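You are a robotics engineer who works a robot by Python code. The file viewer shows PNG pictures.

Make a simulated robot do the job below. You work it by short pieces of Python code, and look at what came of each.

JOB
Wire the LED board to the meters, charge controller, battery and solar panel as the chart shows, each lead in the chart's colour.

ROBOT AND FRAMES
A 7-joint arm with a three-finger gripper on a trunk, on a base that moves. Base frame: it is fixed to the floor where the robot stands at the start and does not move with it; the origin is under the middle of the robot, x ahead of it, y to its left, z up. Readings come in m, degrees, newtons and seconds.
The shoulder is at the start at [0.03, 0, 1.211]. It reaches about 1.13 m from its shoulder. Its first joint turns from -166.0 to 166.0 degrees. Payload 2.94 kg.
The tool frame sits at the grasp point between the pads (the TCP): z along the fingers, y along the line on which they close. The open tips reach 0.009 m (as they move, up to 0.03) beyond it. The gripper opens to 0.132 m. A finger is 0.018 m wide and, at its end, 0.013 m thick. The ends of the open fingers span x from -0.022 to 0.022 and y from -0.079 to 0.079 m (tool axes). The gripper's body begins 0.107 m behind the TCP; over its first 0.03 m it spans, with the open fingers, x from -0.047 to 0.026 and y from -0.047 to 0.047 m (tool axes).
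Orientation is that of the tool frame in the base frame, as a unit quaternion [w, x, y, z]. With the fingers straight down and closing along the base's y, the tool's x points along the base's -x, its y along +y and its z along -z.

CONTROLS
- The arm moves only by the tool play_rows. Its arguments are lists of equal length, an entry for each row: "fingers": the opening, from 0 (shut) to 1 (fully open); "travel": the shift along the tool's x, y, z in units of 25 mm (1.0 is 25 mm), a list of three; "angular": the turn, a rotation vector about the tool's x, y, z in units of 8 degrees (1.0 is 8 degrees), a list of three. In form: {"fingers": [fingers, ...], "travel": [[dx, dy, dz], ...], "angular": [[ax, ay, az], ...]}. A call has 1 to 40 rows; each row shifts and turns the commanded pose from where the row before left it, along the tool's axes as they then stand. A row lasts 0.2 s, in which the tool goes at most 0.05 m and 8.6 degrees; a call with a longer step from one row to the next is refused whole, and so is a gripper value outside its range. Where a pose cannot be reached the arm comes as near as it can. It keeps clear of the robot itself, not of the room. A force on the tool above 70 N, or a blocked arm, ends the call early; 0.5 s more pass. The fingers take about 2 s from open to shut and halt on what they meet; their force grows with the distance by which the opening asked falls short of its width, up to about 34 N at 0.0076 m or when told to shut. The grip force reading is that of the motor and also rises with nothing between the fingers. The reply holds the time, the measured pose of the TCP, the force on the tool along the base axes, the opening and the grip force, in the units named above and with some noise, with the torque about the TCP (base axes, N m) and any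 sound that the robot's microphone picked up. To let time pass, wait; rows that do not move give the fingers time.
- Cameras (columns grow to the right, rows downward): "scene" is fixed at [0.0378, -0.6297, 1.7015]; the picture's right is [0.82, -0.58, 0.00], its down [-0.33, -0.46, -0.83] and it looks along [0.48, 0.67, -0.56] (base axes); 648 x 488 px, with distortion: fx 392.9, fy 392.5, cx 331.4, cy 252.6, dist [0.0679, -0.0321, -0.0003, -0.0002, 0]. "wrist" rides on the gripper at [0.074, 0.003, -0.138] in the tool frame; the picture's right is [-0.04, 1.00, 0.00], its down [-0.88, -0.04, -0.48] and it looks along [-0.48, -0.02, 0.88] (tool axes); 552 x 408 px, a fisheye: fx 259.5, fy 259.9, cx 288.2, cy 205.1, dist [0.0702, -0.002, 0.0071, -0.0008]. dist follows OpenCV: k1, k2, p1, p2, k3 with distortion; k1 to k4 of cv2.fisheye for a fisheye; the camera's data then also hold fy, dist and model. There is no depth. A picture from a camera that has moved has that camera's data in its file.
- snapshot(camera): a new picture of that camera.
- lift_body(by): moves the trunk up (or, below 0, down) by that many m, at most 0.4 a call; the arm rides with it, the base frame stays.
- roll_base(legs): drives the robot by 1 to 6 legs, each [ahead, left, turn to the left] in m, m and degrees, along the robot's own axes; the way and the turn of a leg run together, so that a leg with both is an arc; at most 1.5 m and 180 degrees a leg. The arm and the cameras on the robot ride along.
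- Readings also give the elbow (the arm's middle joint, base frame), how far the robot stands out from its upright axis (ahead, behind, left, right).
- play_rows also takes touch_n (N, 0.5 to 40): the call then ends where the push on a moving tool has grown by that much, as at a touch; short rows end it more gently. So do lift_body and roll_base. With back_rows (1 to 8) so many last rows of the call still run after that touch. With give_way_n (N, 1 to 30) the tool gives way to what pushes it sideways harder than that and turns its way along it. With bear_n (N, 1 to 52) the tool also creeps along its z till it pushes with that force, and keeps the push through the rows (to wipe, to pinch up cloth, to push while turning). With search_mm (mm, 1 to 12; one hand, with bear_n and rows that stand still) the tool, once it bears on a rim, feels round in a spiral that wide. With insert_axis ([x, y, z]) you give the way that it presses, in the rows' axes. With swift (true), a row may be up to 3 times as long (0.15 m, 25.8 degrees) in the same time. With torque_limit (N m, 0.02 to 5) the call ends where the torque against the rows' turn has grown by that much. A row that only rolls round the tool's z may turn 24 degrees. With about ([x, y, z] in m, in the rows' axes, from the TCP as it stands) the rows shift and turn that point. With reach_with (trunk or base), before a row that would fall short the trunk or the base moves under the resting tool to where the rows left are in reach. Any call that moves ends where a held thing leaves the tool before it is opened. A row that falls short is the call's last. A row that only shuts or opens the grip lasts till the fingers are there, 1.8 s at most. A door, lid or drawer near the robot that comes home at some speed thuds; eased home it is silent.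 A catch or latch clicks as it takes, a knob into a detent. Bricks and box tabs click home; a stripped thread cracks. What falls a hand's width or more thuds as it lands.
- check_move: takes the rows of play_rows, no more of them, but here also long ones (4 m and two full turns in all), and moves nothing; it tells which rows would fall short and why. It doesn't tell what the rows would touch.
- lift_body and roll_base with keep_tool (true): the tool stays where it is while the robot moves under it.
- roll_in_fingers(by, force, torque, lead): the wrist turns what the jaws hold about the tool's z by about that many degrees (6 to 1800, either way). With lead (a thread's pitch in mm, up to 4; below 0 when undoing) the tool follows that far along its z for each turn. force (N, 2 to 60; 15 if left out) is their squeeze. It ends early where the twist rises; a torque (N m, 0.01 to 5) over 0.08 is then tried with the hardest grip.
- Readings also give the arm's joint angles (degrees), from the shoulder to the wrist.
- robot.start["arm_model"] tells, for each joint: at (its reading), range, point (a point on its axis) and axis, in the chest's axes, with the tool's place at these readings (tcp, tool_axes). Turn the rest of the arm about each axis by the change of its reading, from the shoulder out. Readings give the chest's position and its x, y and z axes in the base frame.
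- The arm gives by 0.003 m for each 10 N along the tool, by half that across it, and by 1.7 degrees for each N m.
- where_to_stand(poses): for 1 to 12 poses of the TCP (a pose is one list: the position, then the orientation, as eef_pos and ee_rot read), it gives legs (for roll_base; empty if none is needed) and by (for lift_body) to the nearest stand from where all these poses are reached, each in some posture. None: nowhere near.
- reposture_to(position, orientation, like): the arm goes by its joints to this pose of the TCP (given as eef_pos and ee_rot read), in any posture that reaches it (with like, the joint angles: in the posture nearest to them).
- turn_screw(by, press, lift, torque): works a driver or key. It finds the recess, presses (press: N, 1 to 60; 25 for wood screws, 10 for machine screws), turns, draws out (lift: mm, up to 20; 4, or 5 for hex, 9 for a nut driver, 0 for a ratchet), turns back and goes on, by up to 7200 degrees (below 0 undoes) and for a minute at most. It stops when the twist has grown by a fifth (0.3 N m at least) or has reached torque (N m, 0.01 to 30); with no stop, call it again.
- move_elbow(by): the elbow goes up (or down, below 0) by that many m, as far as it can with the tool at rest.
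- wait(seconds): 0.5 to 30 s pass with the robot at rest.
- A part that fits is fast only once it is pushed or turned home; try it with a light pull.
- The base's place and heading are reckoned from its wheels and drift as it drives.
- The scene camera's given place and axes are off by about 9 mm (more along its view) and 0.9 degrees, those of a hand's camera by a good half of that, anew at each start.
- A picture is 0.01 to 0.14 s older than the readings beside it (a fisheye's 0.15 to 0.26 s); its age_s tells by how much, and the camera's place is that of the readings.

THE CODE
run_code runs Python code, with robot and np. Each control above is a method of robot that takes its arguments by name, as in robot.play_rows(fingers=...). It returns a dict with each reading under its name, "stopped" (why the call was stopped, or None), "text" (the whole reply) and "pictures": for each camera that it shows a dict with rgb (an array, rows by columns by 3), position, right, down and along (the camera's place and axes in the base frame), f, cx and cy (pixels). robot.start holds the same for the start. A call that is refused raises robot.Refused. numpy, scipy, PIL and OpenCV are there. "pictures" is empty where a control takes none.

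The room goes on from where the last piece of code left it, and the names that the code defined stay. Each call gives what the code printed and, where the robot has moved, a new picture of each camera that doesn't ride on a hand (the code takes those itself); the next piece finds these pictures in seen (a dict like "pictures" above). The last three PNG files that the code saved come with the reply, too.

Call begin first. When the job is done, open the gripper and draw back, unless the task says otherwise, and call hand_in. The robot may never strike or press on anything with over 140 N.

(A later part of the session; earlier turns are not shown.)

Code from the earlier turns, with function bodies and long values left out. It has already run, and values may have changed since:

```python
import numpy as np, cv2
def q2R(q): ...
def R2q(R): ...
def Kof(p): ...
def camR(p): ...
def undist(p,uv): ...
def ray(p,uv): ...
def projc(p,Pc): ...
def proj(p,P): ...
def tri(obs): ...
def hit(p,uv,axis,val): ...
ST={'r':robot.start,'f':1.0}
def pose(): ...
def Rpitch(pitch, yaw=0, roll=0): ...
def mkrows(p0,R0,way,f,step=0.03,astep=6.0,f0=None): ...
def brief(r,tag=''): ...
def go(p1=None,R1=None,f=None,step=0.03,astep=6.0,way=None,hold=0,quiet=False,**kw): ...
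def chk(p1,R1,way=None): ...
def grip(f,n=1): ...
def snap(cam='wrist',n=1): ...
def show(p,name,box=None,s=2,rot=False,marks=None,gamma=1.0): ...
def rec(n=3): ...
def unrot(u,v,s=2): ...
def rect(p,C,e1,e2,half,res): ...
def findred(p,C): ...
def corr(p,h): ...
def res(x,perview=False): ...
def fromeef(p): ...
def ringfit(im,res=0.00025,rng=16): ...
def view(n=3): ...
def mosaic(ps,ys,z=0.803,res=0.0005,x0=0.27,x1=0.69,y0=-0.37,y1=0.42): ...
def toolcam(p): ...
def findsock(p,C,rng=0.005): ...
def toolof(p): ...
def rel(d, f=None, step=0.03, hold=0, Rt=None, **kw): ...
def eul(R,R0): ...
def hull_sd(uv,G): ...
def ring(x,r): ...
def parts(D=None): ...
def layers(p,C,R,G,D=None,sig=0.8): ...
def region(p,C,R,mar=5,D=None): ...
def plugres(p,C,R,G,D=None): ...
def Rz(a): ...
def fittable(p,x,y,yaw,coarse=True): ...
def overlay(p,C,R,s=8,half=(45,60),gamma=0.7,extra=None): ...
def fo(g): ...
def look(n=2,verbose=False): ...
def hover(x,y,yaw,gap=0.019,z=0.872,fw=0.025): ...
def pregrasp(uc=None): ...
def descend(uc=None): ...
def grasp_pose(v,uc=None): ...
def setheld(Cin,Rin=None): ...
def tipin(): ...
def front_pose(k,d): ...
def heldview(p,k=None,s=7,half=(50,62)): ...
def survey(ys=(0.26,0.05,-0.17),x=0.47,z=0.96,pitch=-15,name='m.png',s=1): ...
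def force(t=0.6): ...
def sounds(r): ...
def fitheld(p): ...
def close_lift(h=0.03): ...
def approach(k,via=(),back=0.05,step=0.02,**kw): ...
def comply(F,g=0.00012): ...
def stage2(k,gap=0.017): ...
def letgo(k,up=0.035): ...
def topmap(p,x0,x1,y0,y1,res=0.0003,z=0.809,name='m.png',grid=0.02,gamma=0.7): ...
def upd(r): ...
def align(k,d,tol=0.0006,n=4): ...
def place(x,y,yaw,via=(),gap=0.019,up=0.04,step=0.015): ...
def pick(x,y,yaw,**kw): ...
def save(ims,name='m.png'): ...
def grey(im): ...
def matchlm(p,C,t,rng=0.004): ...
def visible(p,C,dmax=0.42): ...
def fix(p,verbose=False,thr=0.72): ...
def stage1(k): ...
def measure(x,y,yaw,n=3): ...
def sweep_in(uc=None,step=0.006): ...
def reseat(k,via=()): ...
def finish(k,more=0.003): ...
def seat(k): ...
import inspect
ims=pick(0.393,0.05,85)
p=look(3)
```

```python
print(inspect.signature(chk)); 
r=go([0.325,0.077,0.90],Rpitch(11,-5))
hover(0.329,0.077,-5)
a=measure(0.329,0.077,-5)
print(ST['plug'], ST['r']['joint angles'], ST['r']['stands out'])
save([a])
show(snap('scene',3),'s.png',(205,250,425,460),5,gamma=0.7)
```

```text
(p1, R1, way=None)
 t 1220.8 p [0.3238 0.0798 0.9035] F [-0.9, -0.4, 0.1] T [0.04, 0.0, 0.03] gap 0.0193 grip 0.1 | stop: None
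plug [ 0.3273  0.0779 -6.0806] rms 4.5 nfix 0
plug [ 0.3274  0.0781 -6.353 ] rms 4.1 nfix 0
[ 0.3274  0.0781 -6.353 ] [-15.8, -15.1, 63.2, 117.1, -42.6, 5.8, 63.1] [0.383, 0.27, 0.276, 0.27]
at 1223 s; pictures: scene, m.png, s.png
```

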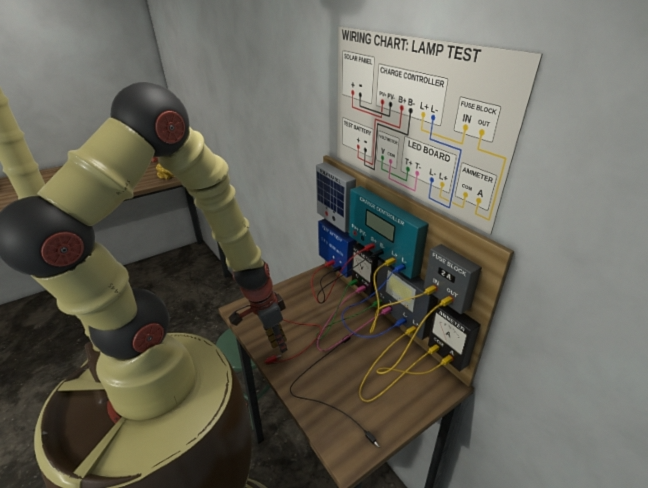

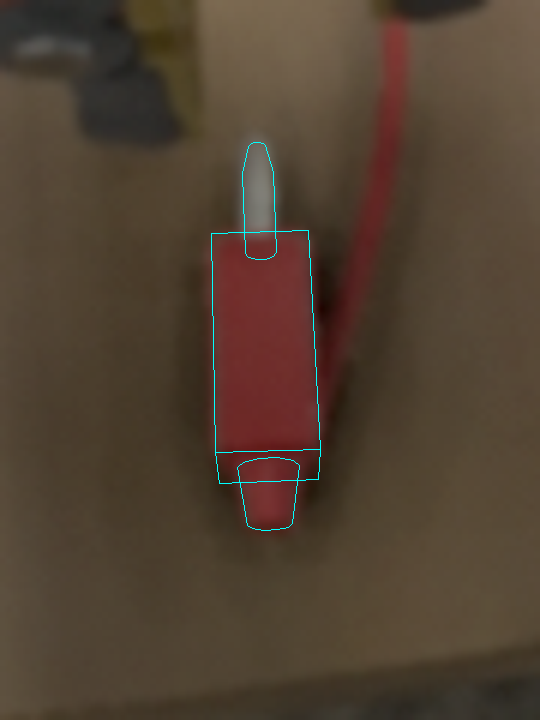

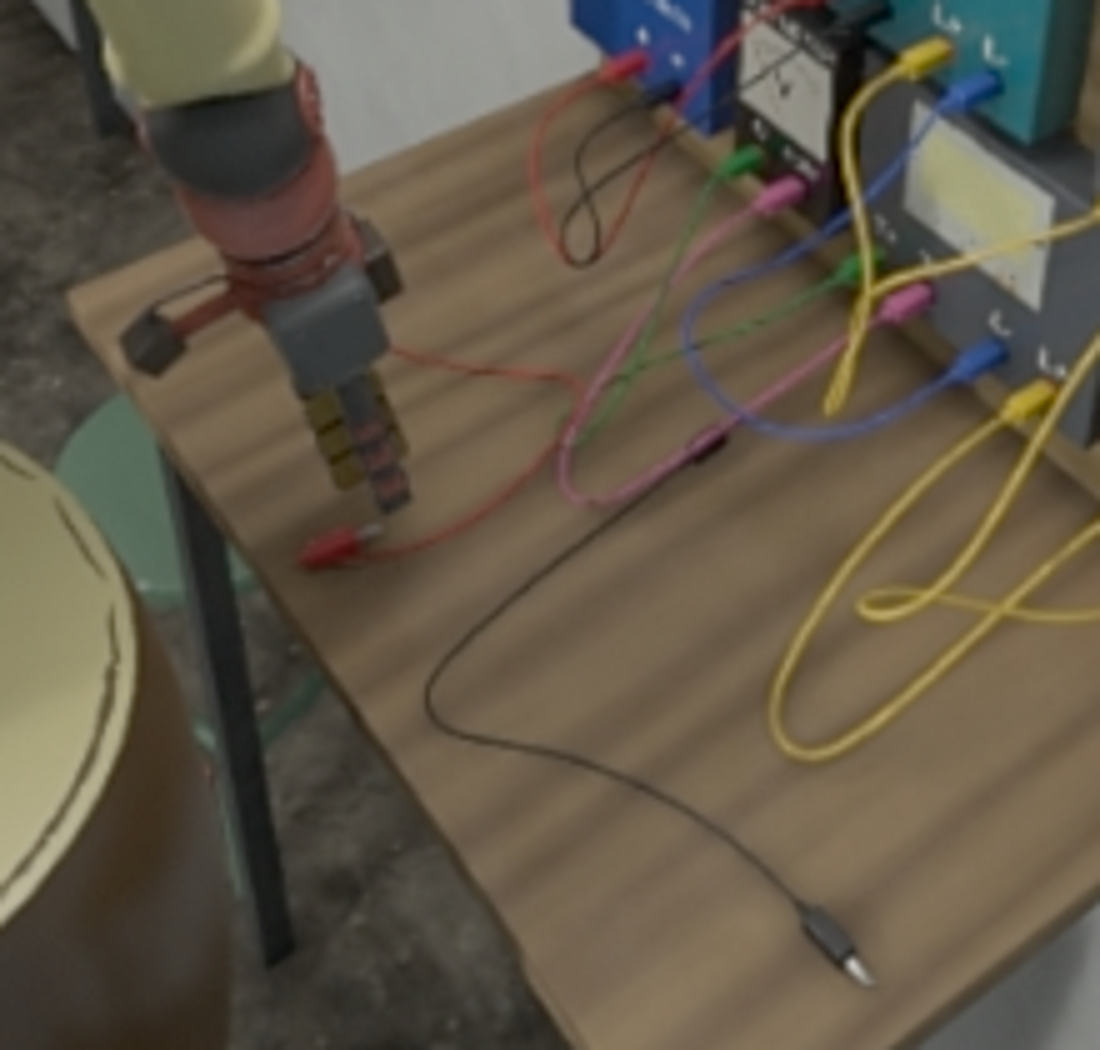

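```python
v=ST['plug']; yaw=v[2]; d=np.array([np.cos(np.radians(yaw)),np.sin(np.radians(yaw)),0])
T=np.array([v[0],v[1],0.0])+0.004*d
R=Rpitch(0,yaw)
r=go([T[0],T[1],0.855],R,step=0.01,hold=2)
p=look(2); print(p['tp'],p['nfix'])
e=np.array([T[0],T[1],0.848])-p['tp']
r=rel(e,step=0.005,hold=2)
p=look(2); print(p['tp'],p['nfix'])
a=overlay(p,np.array([v[0],v[1],0.806]),Rz(v[2]),s=6)
r=rel([0,0,0.8345-p['tp'][2]],step=0.002,touch_n=2.5)
p=look(2); print(p['tp'],p['nfix'])
b=overlay(p,np.array([v[0],v[1],0.806]),Rz(v[2]),s=6)
save([a,b])
```

```text
t 1224.1 p [0.332  0.0765 0.8544] F [0.5, 0.0, 0.4] T [-0.01, 0.02, -0.04] gap 0.0193 grip 0.0 | stop: None
[0.3309 0.0773 0.8548] 0
 t 1225.5 p [0.333  0.0776 0.848 ] F [0.3, 0.3, 0.1] T [0.04, 0.03, 0.01] gap 0.0193 grip 0.1 | stop: None
[0.3326 0.0775 0.8479] 0
 t 1227.9 p [0.3318 0.0785 0.8341] F [-0.4, -0.2, -0.5] T [-0.01, -0.04, 0.01] gap 0.0193 grip 0.1 | stop: None
[0.3316 0.0772 0.8347] 0
at 1228 s; pictures: scene, m.png
```

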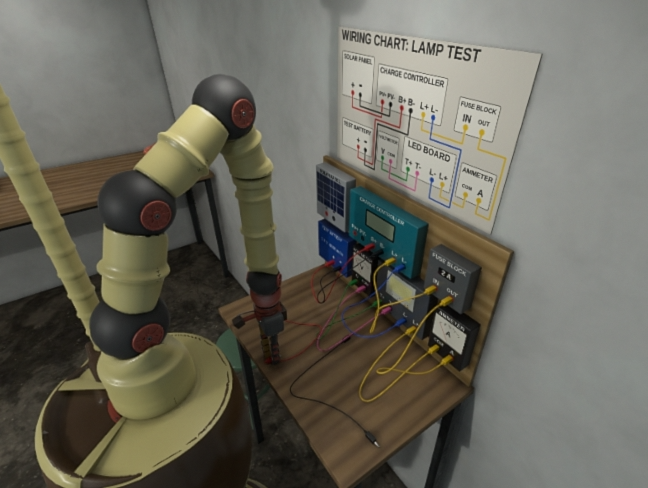

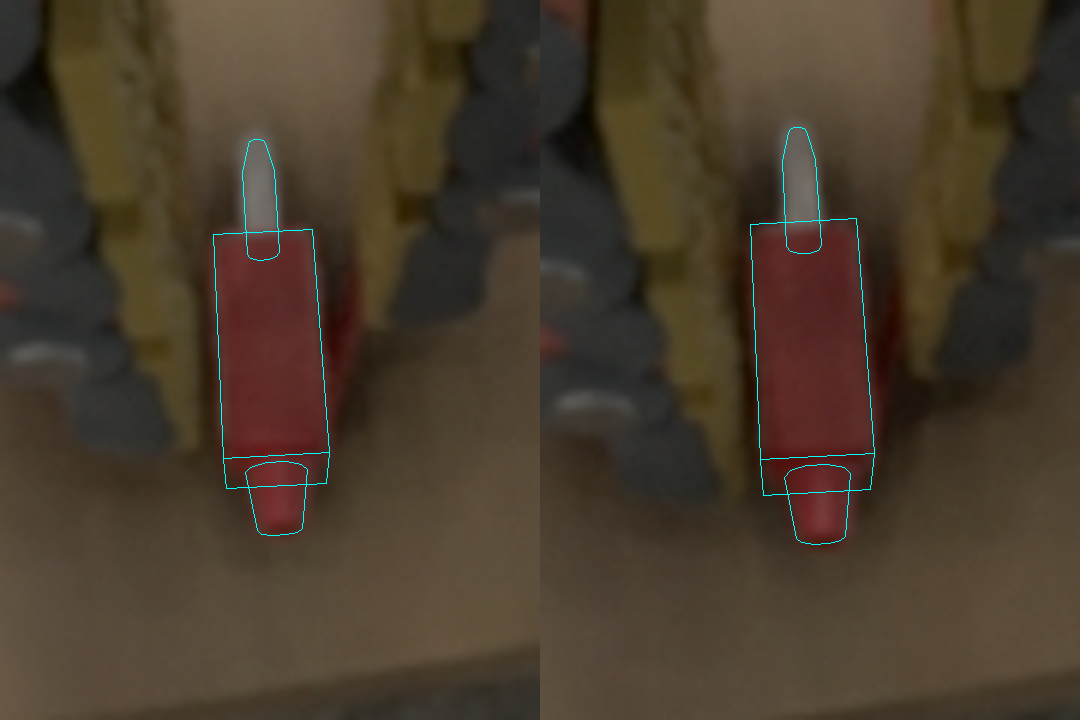

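```python
grip(0.0,2)
p=look(2); a=overlay(p,np.array([v[0],v[1],0.806]),Rz(v[2]),s=6)
r=rel([0.004,0,0.025],step=0.004,hold=3)
p=look(2); b=overlay(p,np.array([v[0]+0.004,v[1],0.831]),Rz(v[2]),s=6)
save([a,b])
show(p,'w.png',None,2,rot=True,gamma=0.7)
show(snap('scene',3),'s.png',(235,290,355,400),8,gamma=0.7)
```

```text
grip t 1229.8 p [0.3316 0.0784 0.834 ] F [0.5, 0.2, -1.0] T [0.0, 0.0, 0.01] gap 0.0119 grip 33.8 | stop: None
 t 1232.4 p [0.3359 0.0766 0.86  ] F [-0.5, 0.5, -0.7] T [-0.01, 0.01, 0.02] gap 0.0119 grip 34.0 | stop: None
at 1233 s; pictures: scene, m.png, w.png, s.png
```

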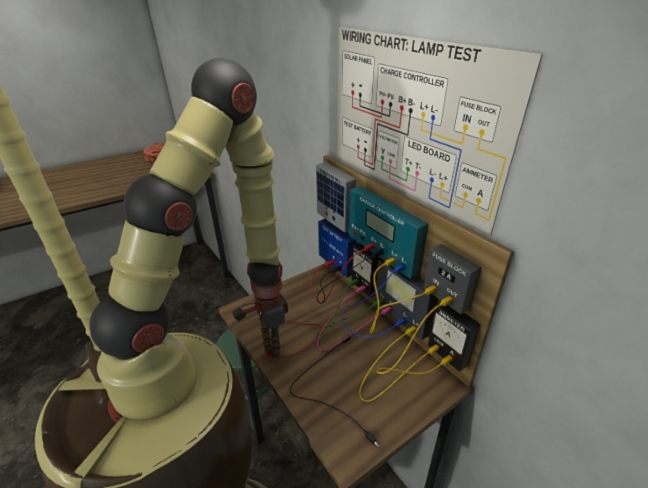

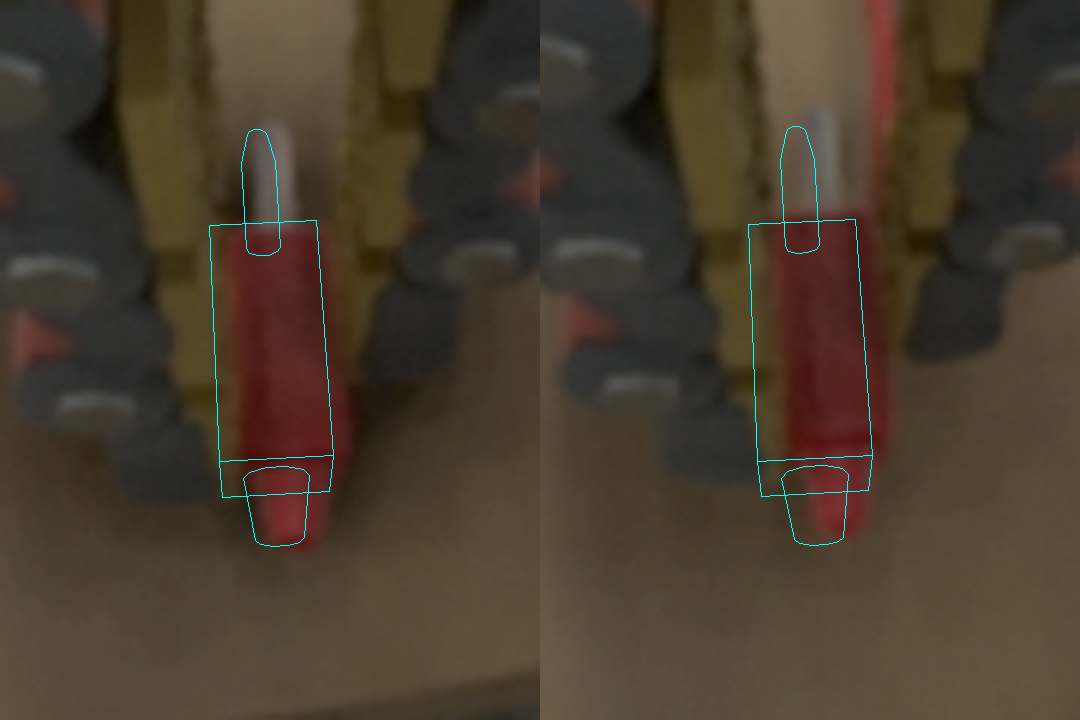

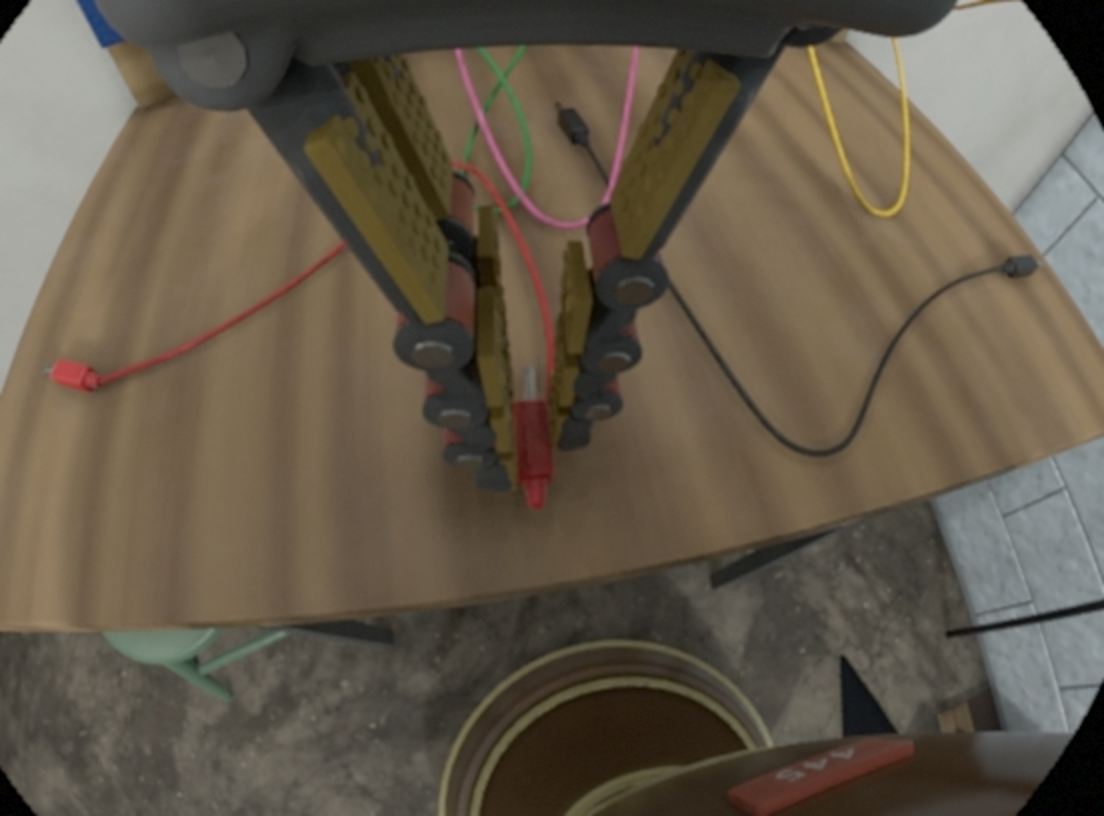

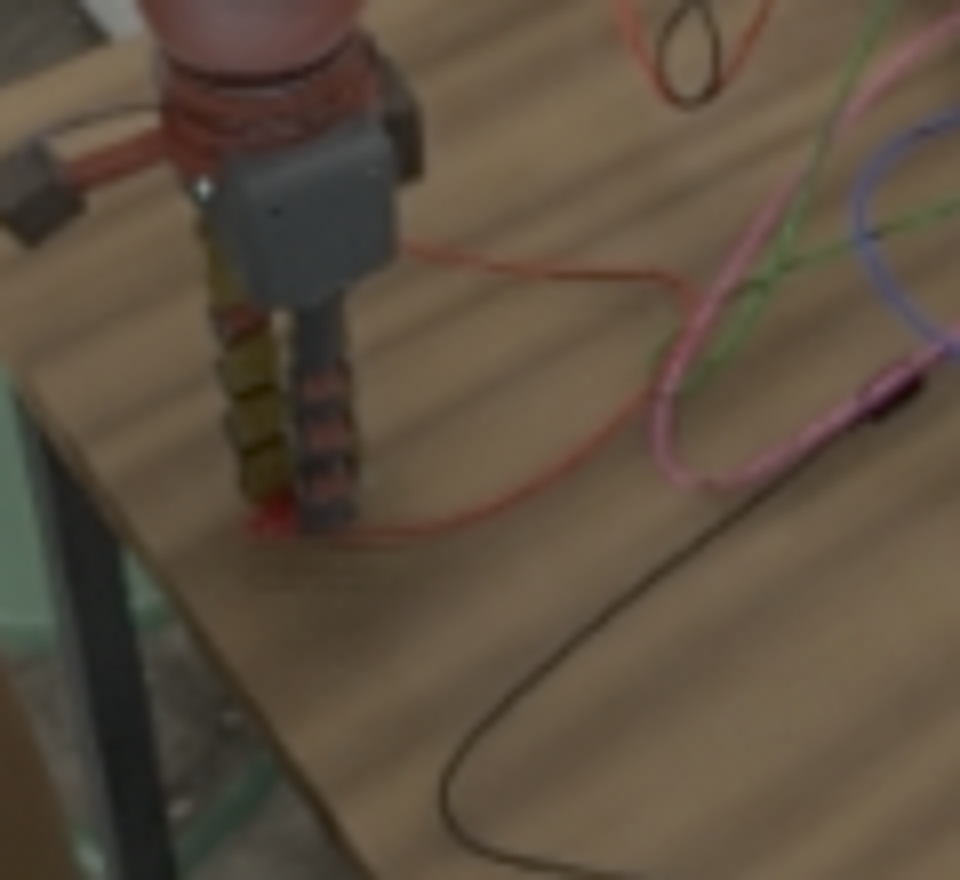

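```python
r=go(way=[([0.34,0.11,0.868],Rpitch(0,35)),([0.345,0.19,0.868],Rpitch(0,80)),([0.352,0.315,0.86],Rpitch(0,95))],step=0.012,astep=5,hold=2)
print(ST['r']['joint angles'])
p=look(2)
show(p,'w.png',None,2,rot=True,gamma=0.7)
show(snap('scene',3),'s.png',(205,250,425,460),5,gamma=0.7)
```

```text
t 1239.3 p [0.3523 0.3188 0.8585] F [-0.3, -0.7, 0.0] T [-0.01, 0.01, 0.02] gap 0.0119 grip 34.0 | stop: None
[-44.6, 39.7, -5.0, 130.7, -0.3, 14.5, -49.9]
at 1240 s; pictures: scene, w.png, s.png
```

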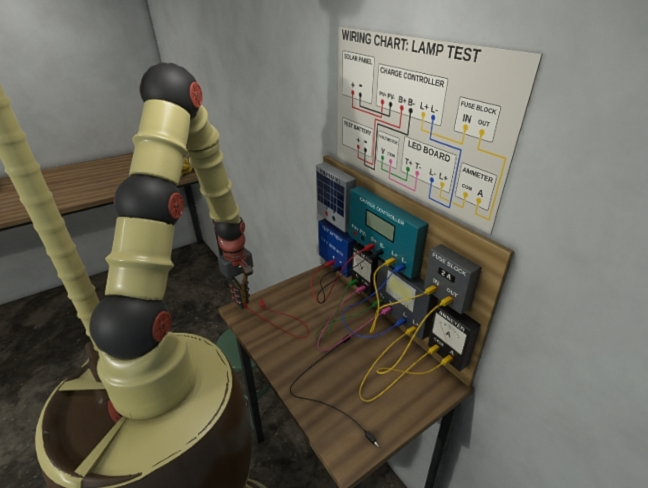

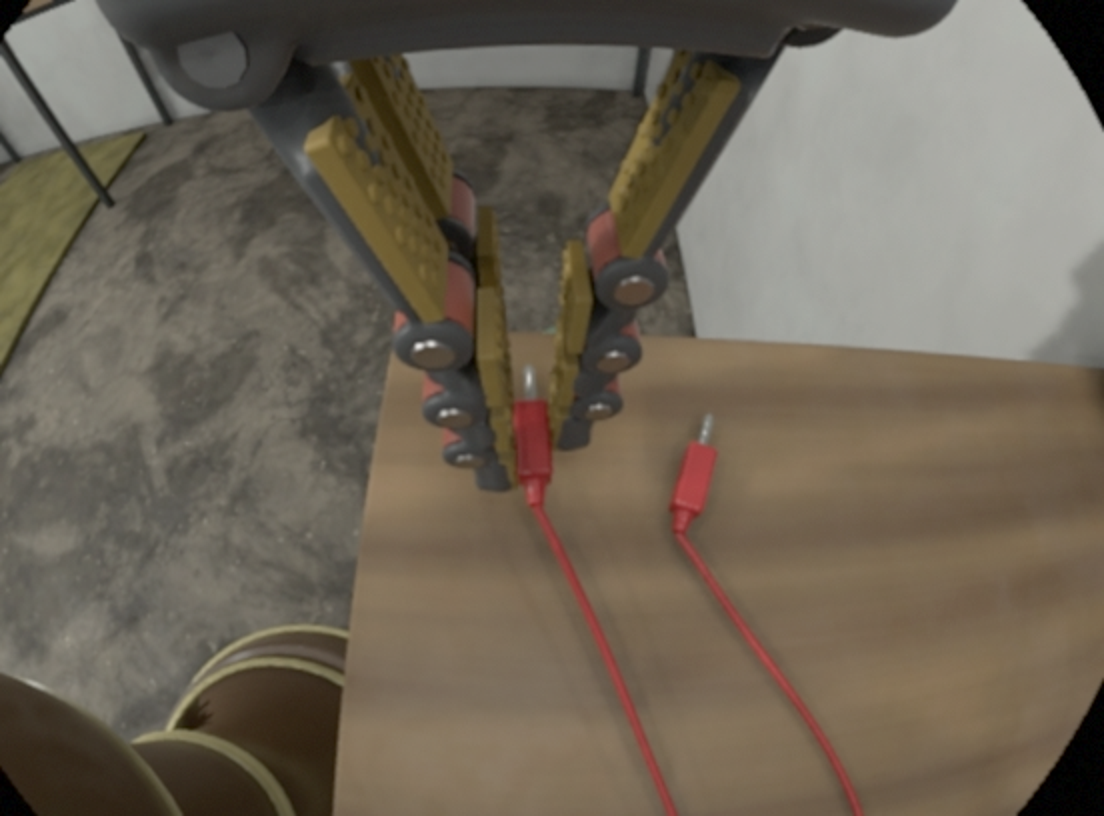

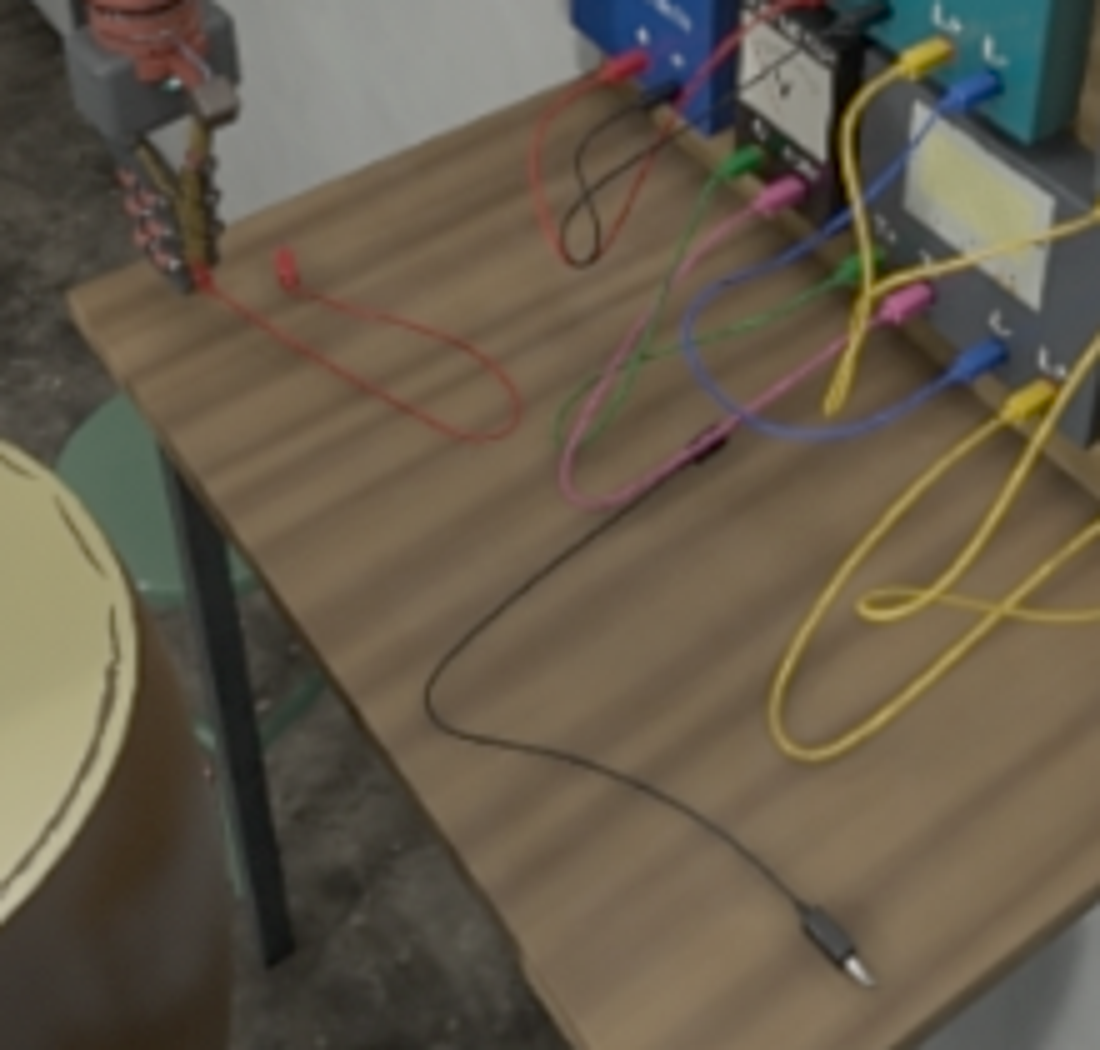

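```python
r=rel([0,0,-0.018],step=0.01)
r=rel([0,0,-0.012],step=0.001,touch_n=2.0)
grip(fo(0.019),2)
r=rel([0,0,0.05],step=0.015)
r=go(way=[([0.38,0.2,0.95],Rpitch(3,50)),([0.43,0.0,0.96],Rpitch(5,0)),([0.45,-0.07,0.96],Rpitch(5,0))],hold=2)
p=look(3)
topmap(p,0.27,0.64,-0.33,0.2,res=0.0004,name='m.png')
show(p,'w.png',None,2,rot=True,gamma=0.7)
show(snap('scene',3),'s.png',(205,250,425,460),5,gamma=0.7)
```

```text
t 1240.6 p [0.3529 0.318  0.8421] F [0.3, -0.7, -0.7] T [-0.01, -0.02, -0.02] gap 0.0119 grip 34.0 | stop: None
 t 1242.9 p [0.3523 0.3183 0.8341] F [0.5, 1.1, 0.3] T [-0.01, -0.02, 0.02] gap 0.0119 grip 33.5 | stop: stopped in row 9: the force on the tool changed by as much as was asked; the commanded pose now lies on the row's line, as far along as the tool got
grip t 1244.1 p [0.3513 0.3183 0.8343] F [0.1, 0.3, 0.1] T [-0.02, -0.03, 0.04] gap 0.0193 grip 0.0 | stop: None
 t 1245.3 p [0.3527 0.3158 0.8849] F [-0.6, -0.3, 0.2] T [0.0, 0.01, -0.02] gap 0.0193 grip 0.1 | stop: None
 t 1249.9 p [ 0.4497 -0.0705  0.9603] F [0.7, 0.5, -0.9] T [0.02, 0.02, 0.05] gap 0.0193 grip 0.1 | stop: None
map: x=0.6398-row*0.0004, y=0.1998-col*0.0004
at 1250 s; pictures: scene, m.png, w.png, s.png
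```

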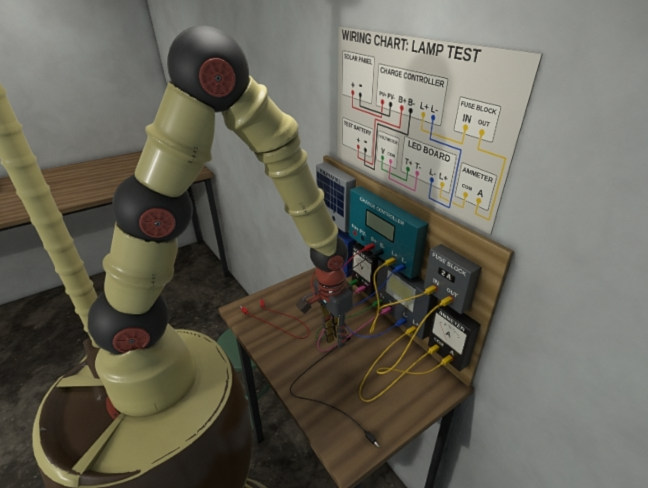

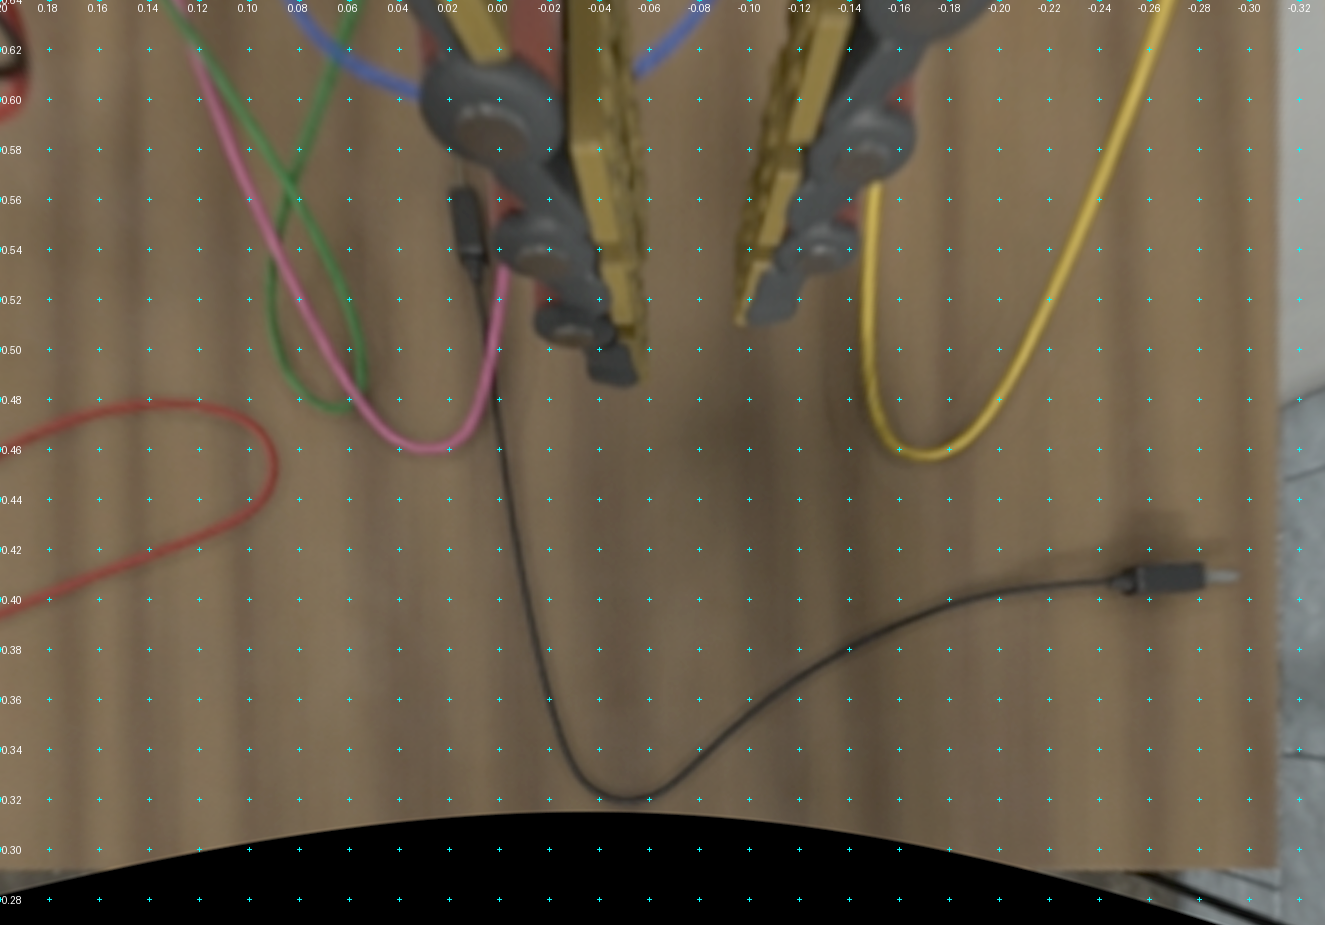

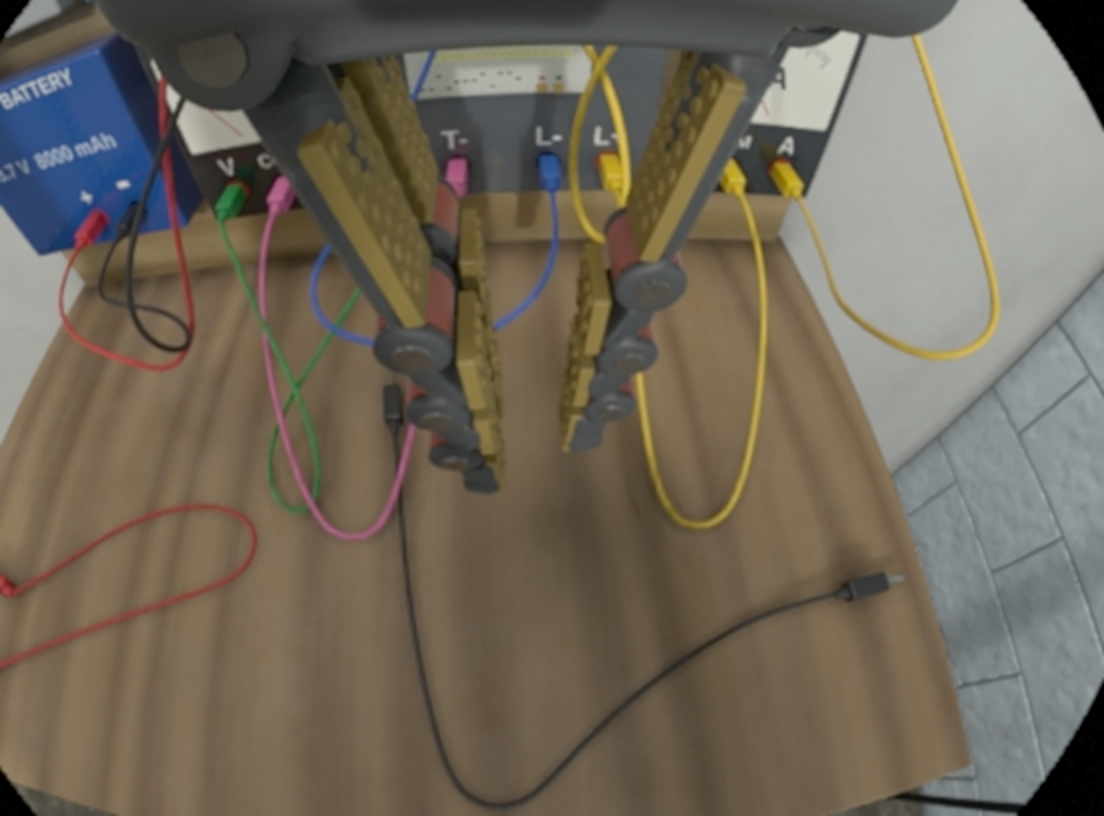

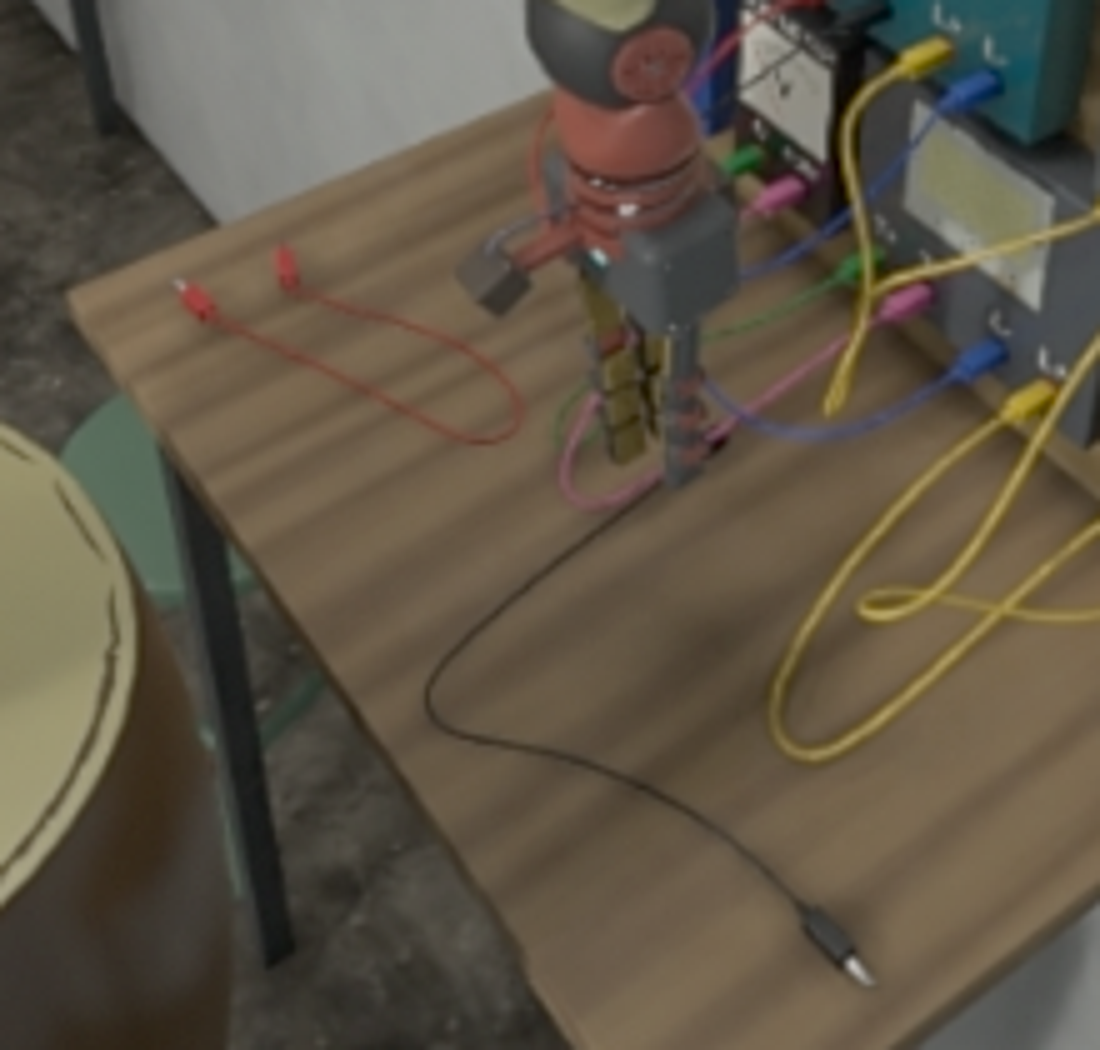

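```python
print([ (j['range']) for j in robot.start['arm_model']['joints']] if isinstance(robot.start['arm_model'],dict) and 'joints' in robot.start['arm_model'] else robot.start['arm_model'])
r=go(way=[([0.41,-0.12,0.96],Rpitch(8,-30)),([0.408,-0.245,0.92],Rpitch(11,-88))])
print(ST['r']['joint angles'])
ims=pick(0.409,-0.268,-88)
print(ST['plug'], ST['r']['joint angles'])
if ims is not None: save(ims)
print(chk(None,None,way=[([0.33,-0.36,0.86],Rpitch(11,-105)),([0.19,-0.48,0.86],Rpitch(11,-120))]))
```

```text
{'at': [-43.08, -4.37, 16.63, 98.8, 0.01, 68.81, 43.07], 'range': [[-164.0, 164.0], [-84.0, 118.0], [-26.0, 95.0], [2.0, 147.0], [-164.0, 164.0], [-115.0, 115.0], [-172.0, 172.0]], 'point': [[0.0274, -0.0029, -0.1769], [0.0269, -0.0034, 0.0011], [0.0139, -0.0157, 0.224], [0.0777, 0.0439, 0.434], [0.1787, 0.1383, 0.4259], [0.3703, 0.3175, 0.326], [0.3706, 0.3178, 0.256]], 'axis': [[0.0026, 0.0028, -1.0], [-0.683, 0.7305, 0.0003], [-0.683, 0.7305, 0.0003], [-0.683, 0.7305, 0.0003], [0.6826, 0.6384, -0.3557], [-0.6829, 0.7305, 0.0006], [0.0041, 0.0046, -1.0]], 'slides': [False, False, False, False, False, False, False], 'tcp': [0.3714, 0.3187, 0.0581], 'tool_axes': [[-1.0, 0.0, -0.0041], [0.0, 1.0, 0.0046], [0.0041, 0.0046, -1.0]]}
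 t 1254.5 p [ 0.4067 -0.2426  0.9194] F [-0.5, -0.3, -0.5] T [0.01, 0.01, 0.01] gap 0.0193 grip 0.1 | stop: None
[27.2, 22.3, 10.3, 127.7, -33.8, 17.0, 93.2]
plug [  0.4082  -0.2661 -88.9792] rms 8.5 nfix 0
pregrasp err mm [-0.2 -1.2 -0.3] nfix 0
 t 1261.5 p [ 0.4086 -0.2564  0.8318] F [1.0, -0.1, 1.5] T [0.04, -0.04, 0.01] gap 0.0193 grip 0.1 | stop: stopped in row 15: the force on the tool changed by as much as was asked; the commanded pose now lies on the row's line, as far along as the tool got
down err mm [ 1.1 -0.2  0.8] eef z 0.8318
grip t 1263.5 p [ 0.4084 -0.2565  0.8319] F [-0.5, 1.0, 0.3] T [0.02, 0.02, 0.03] gap 0.0119 grip 33.7 | stop: None
held: du mm -1.5 rms 7.4 gap 0.0119
[  0.4082  -0.2661 -88.9792] [28.8, 26.0, 22.8, 118.5, -53.6, 11.4, 112.7]
every row is in reach
{'stopped': None, 'text': 'every row is in reach', 'every row is in reach': '', 'pictures': {}}
at 1265 s; pictures: scene, m.png
```

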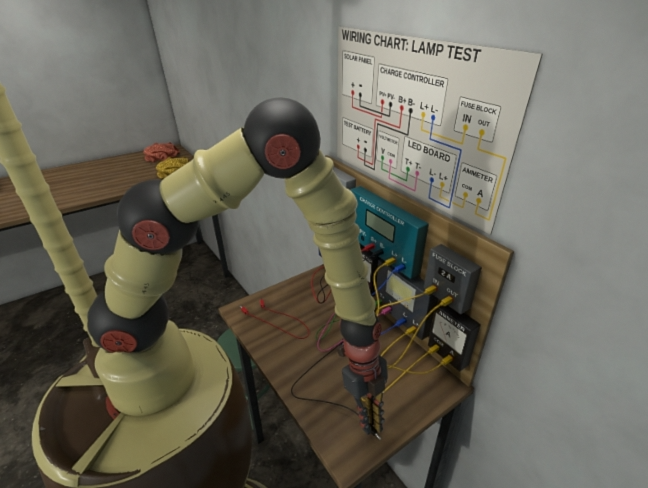

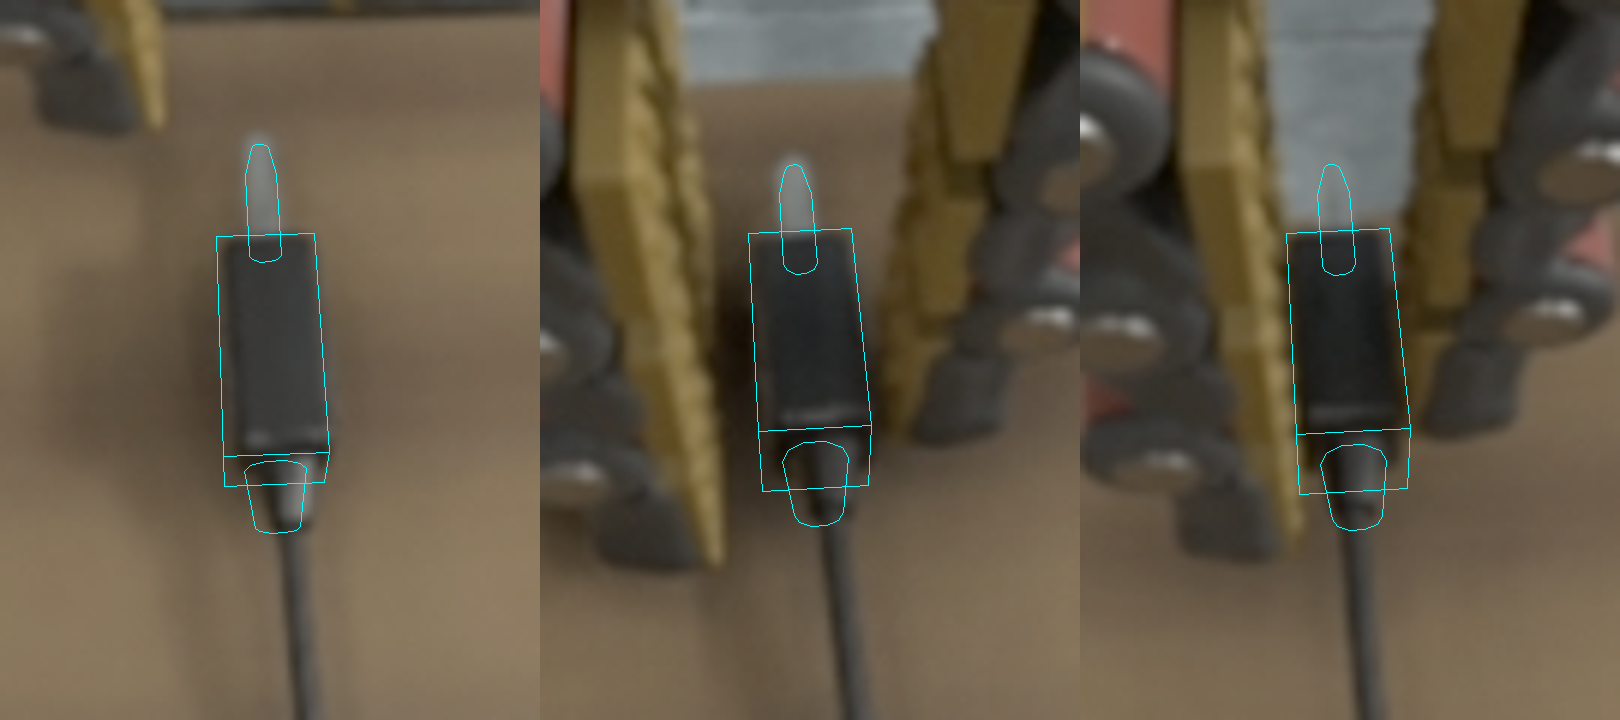

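```python
r=go(way=[([0.35,-0.335,0.858],Rpitch(11,-98)),([0.265,-0.39,0.855],Rpitch(11,-112))],step=0.008,astep=3,hold=2)
show(snap('scene',3),'s1.png',(255,270,455,488),5,gamma=0.7)
r=go(way=[([0.24,-0.425,0.855],Rpitch(11,-115))],step=0.004,astep=3,hold=2,touch_n=3)
show(snap('scene',3),'s.png',(255,270,455,488),5,gamma=0.7)
```

```text
t 1270.8 p [ 0.2646 -0.3902  0.8565] F [-0.6, -0.2, 0.0] T [-0.01, -0.02, 0.02] gap 0.0119 grip 33.8 | stop: None
 t 1273.6 p [ 0.2404 -0.4255  0.8551] F [0.2, -0.6, 0.0] T [0.01, 0.01, -0.02] gap 0.0119 grip 33.6 | stop: None
at 1274 s; pictures: scene, s1.png, s.png
```

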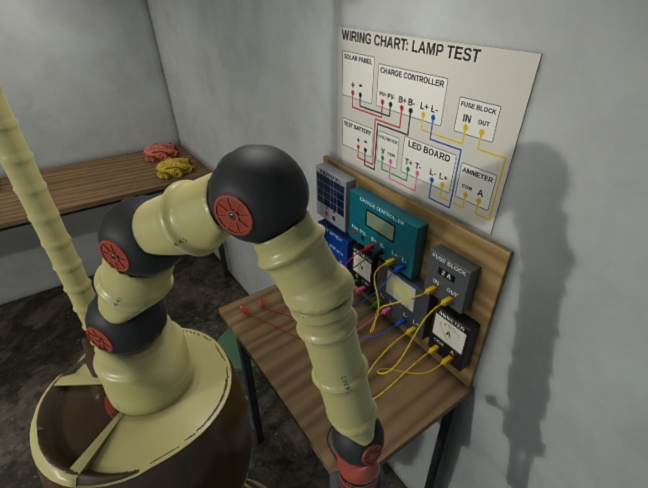

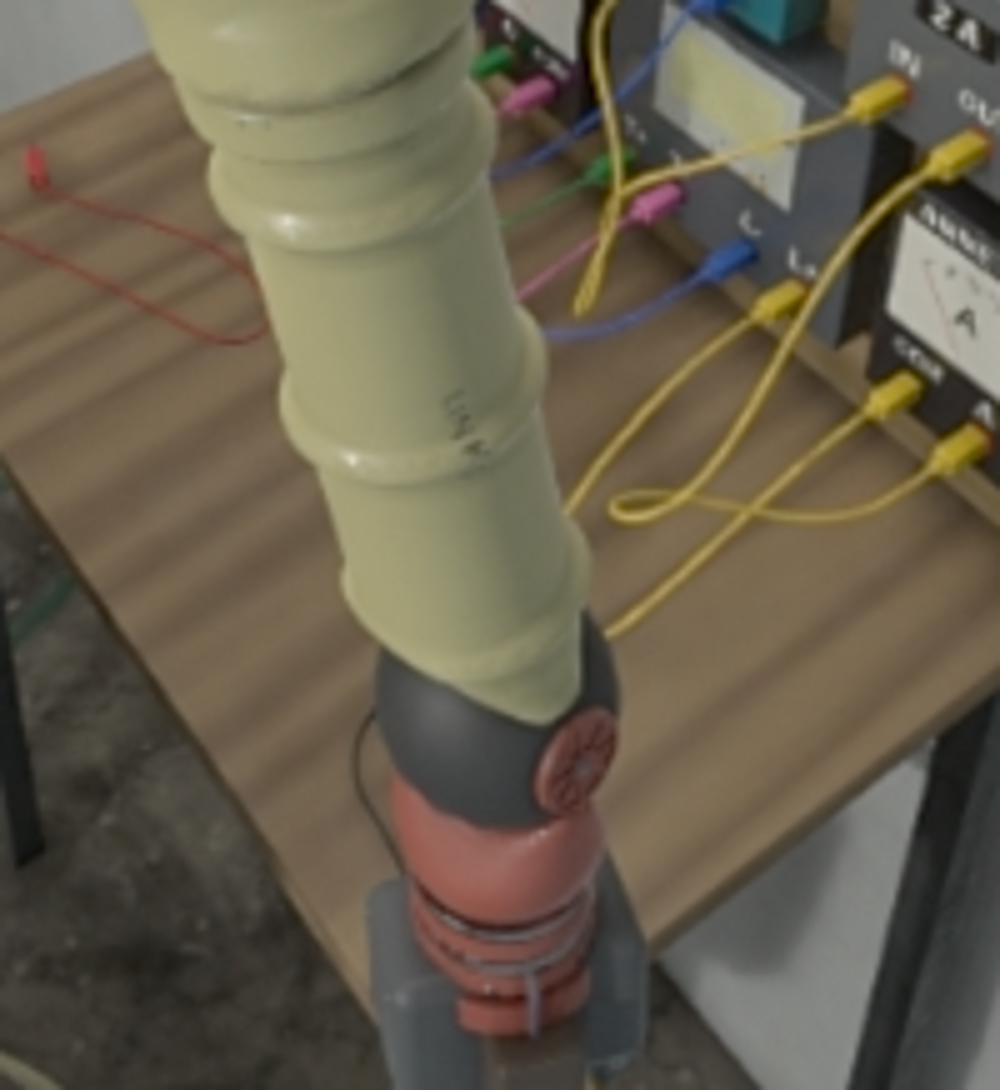

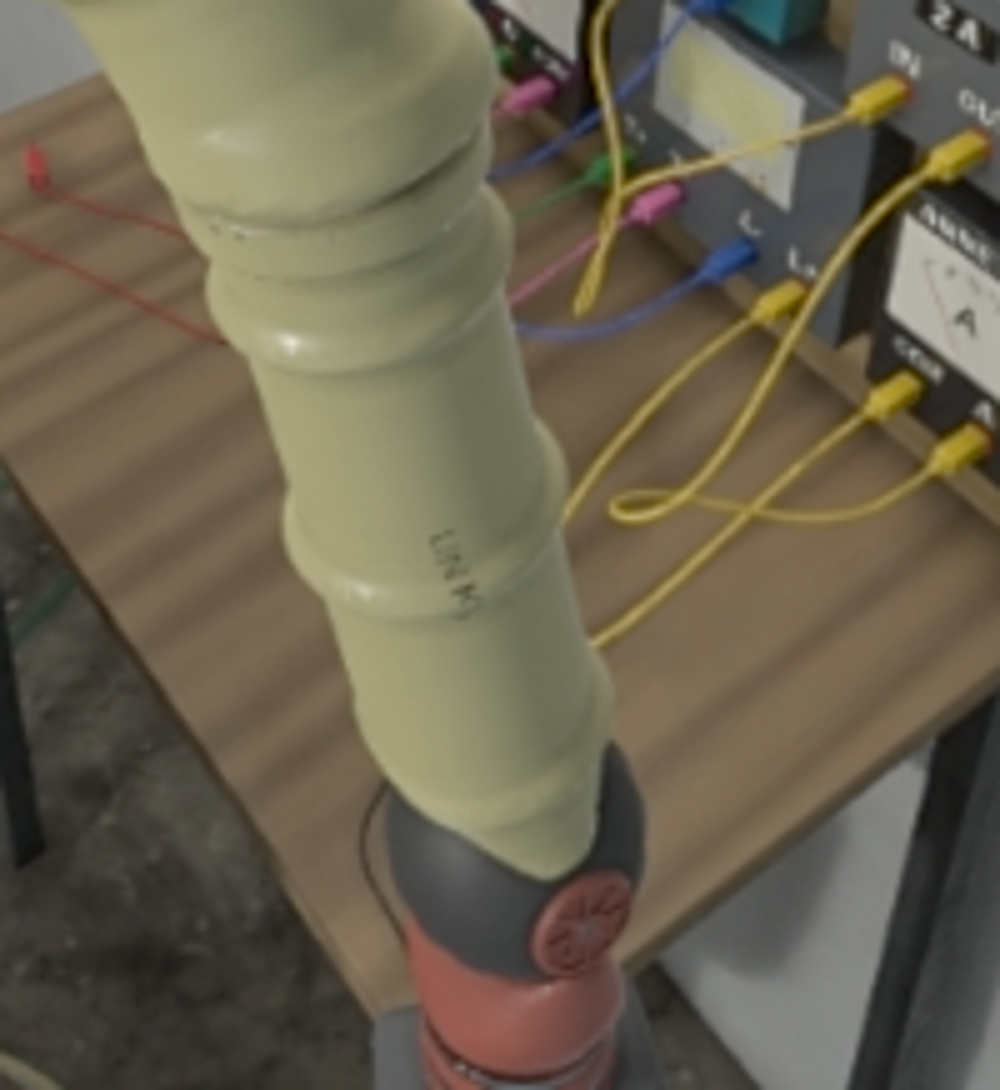

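```python
r=go(way=[([0.218,-0.45,0.855],Rpitch(11,-118))],step=0.004,astep=3,hold=2,touch_n=3)
r=go(way=[([0.29,-0.38,0.865],Rpitch(11,-105)),([0.39,-0.31,0.865],Rpitch(11,-80))],step=0.007,astep=3,hold=2)
show(snap('scene',3),'s.png',(255,270,455,488),5,gamma=0.7)
p=look(2); show(p,'w.png',None,2,rot=True,gamma=0.7)
```

```text
t 1276.0 p [ 0.2184 -0.4496  0.8551] F [0.2, 0.1, 0.2] T [-0.01, -0.02, 0.02] gap 0.0119 grip 34.1 | stop: None
 t 1283.1 p [ 0.3885 -0.3099  0.8639] F [0.3, 0.8, -1.9] T [0.0, -0.01, 0.0] gap 0.0119 grip 33.7 | stop: None
at 1284 s; pictures: scene, s.png, w.png
```

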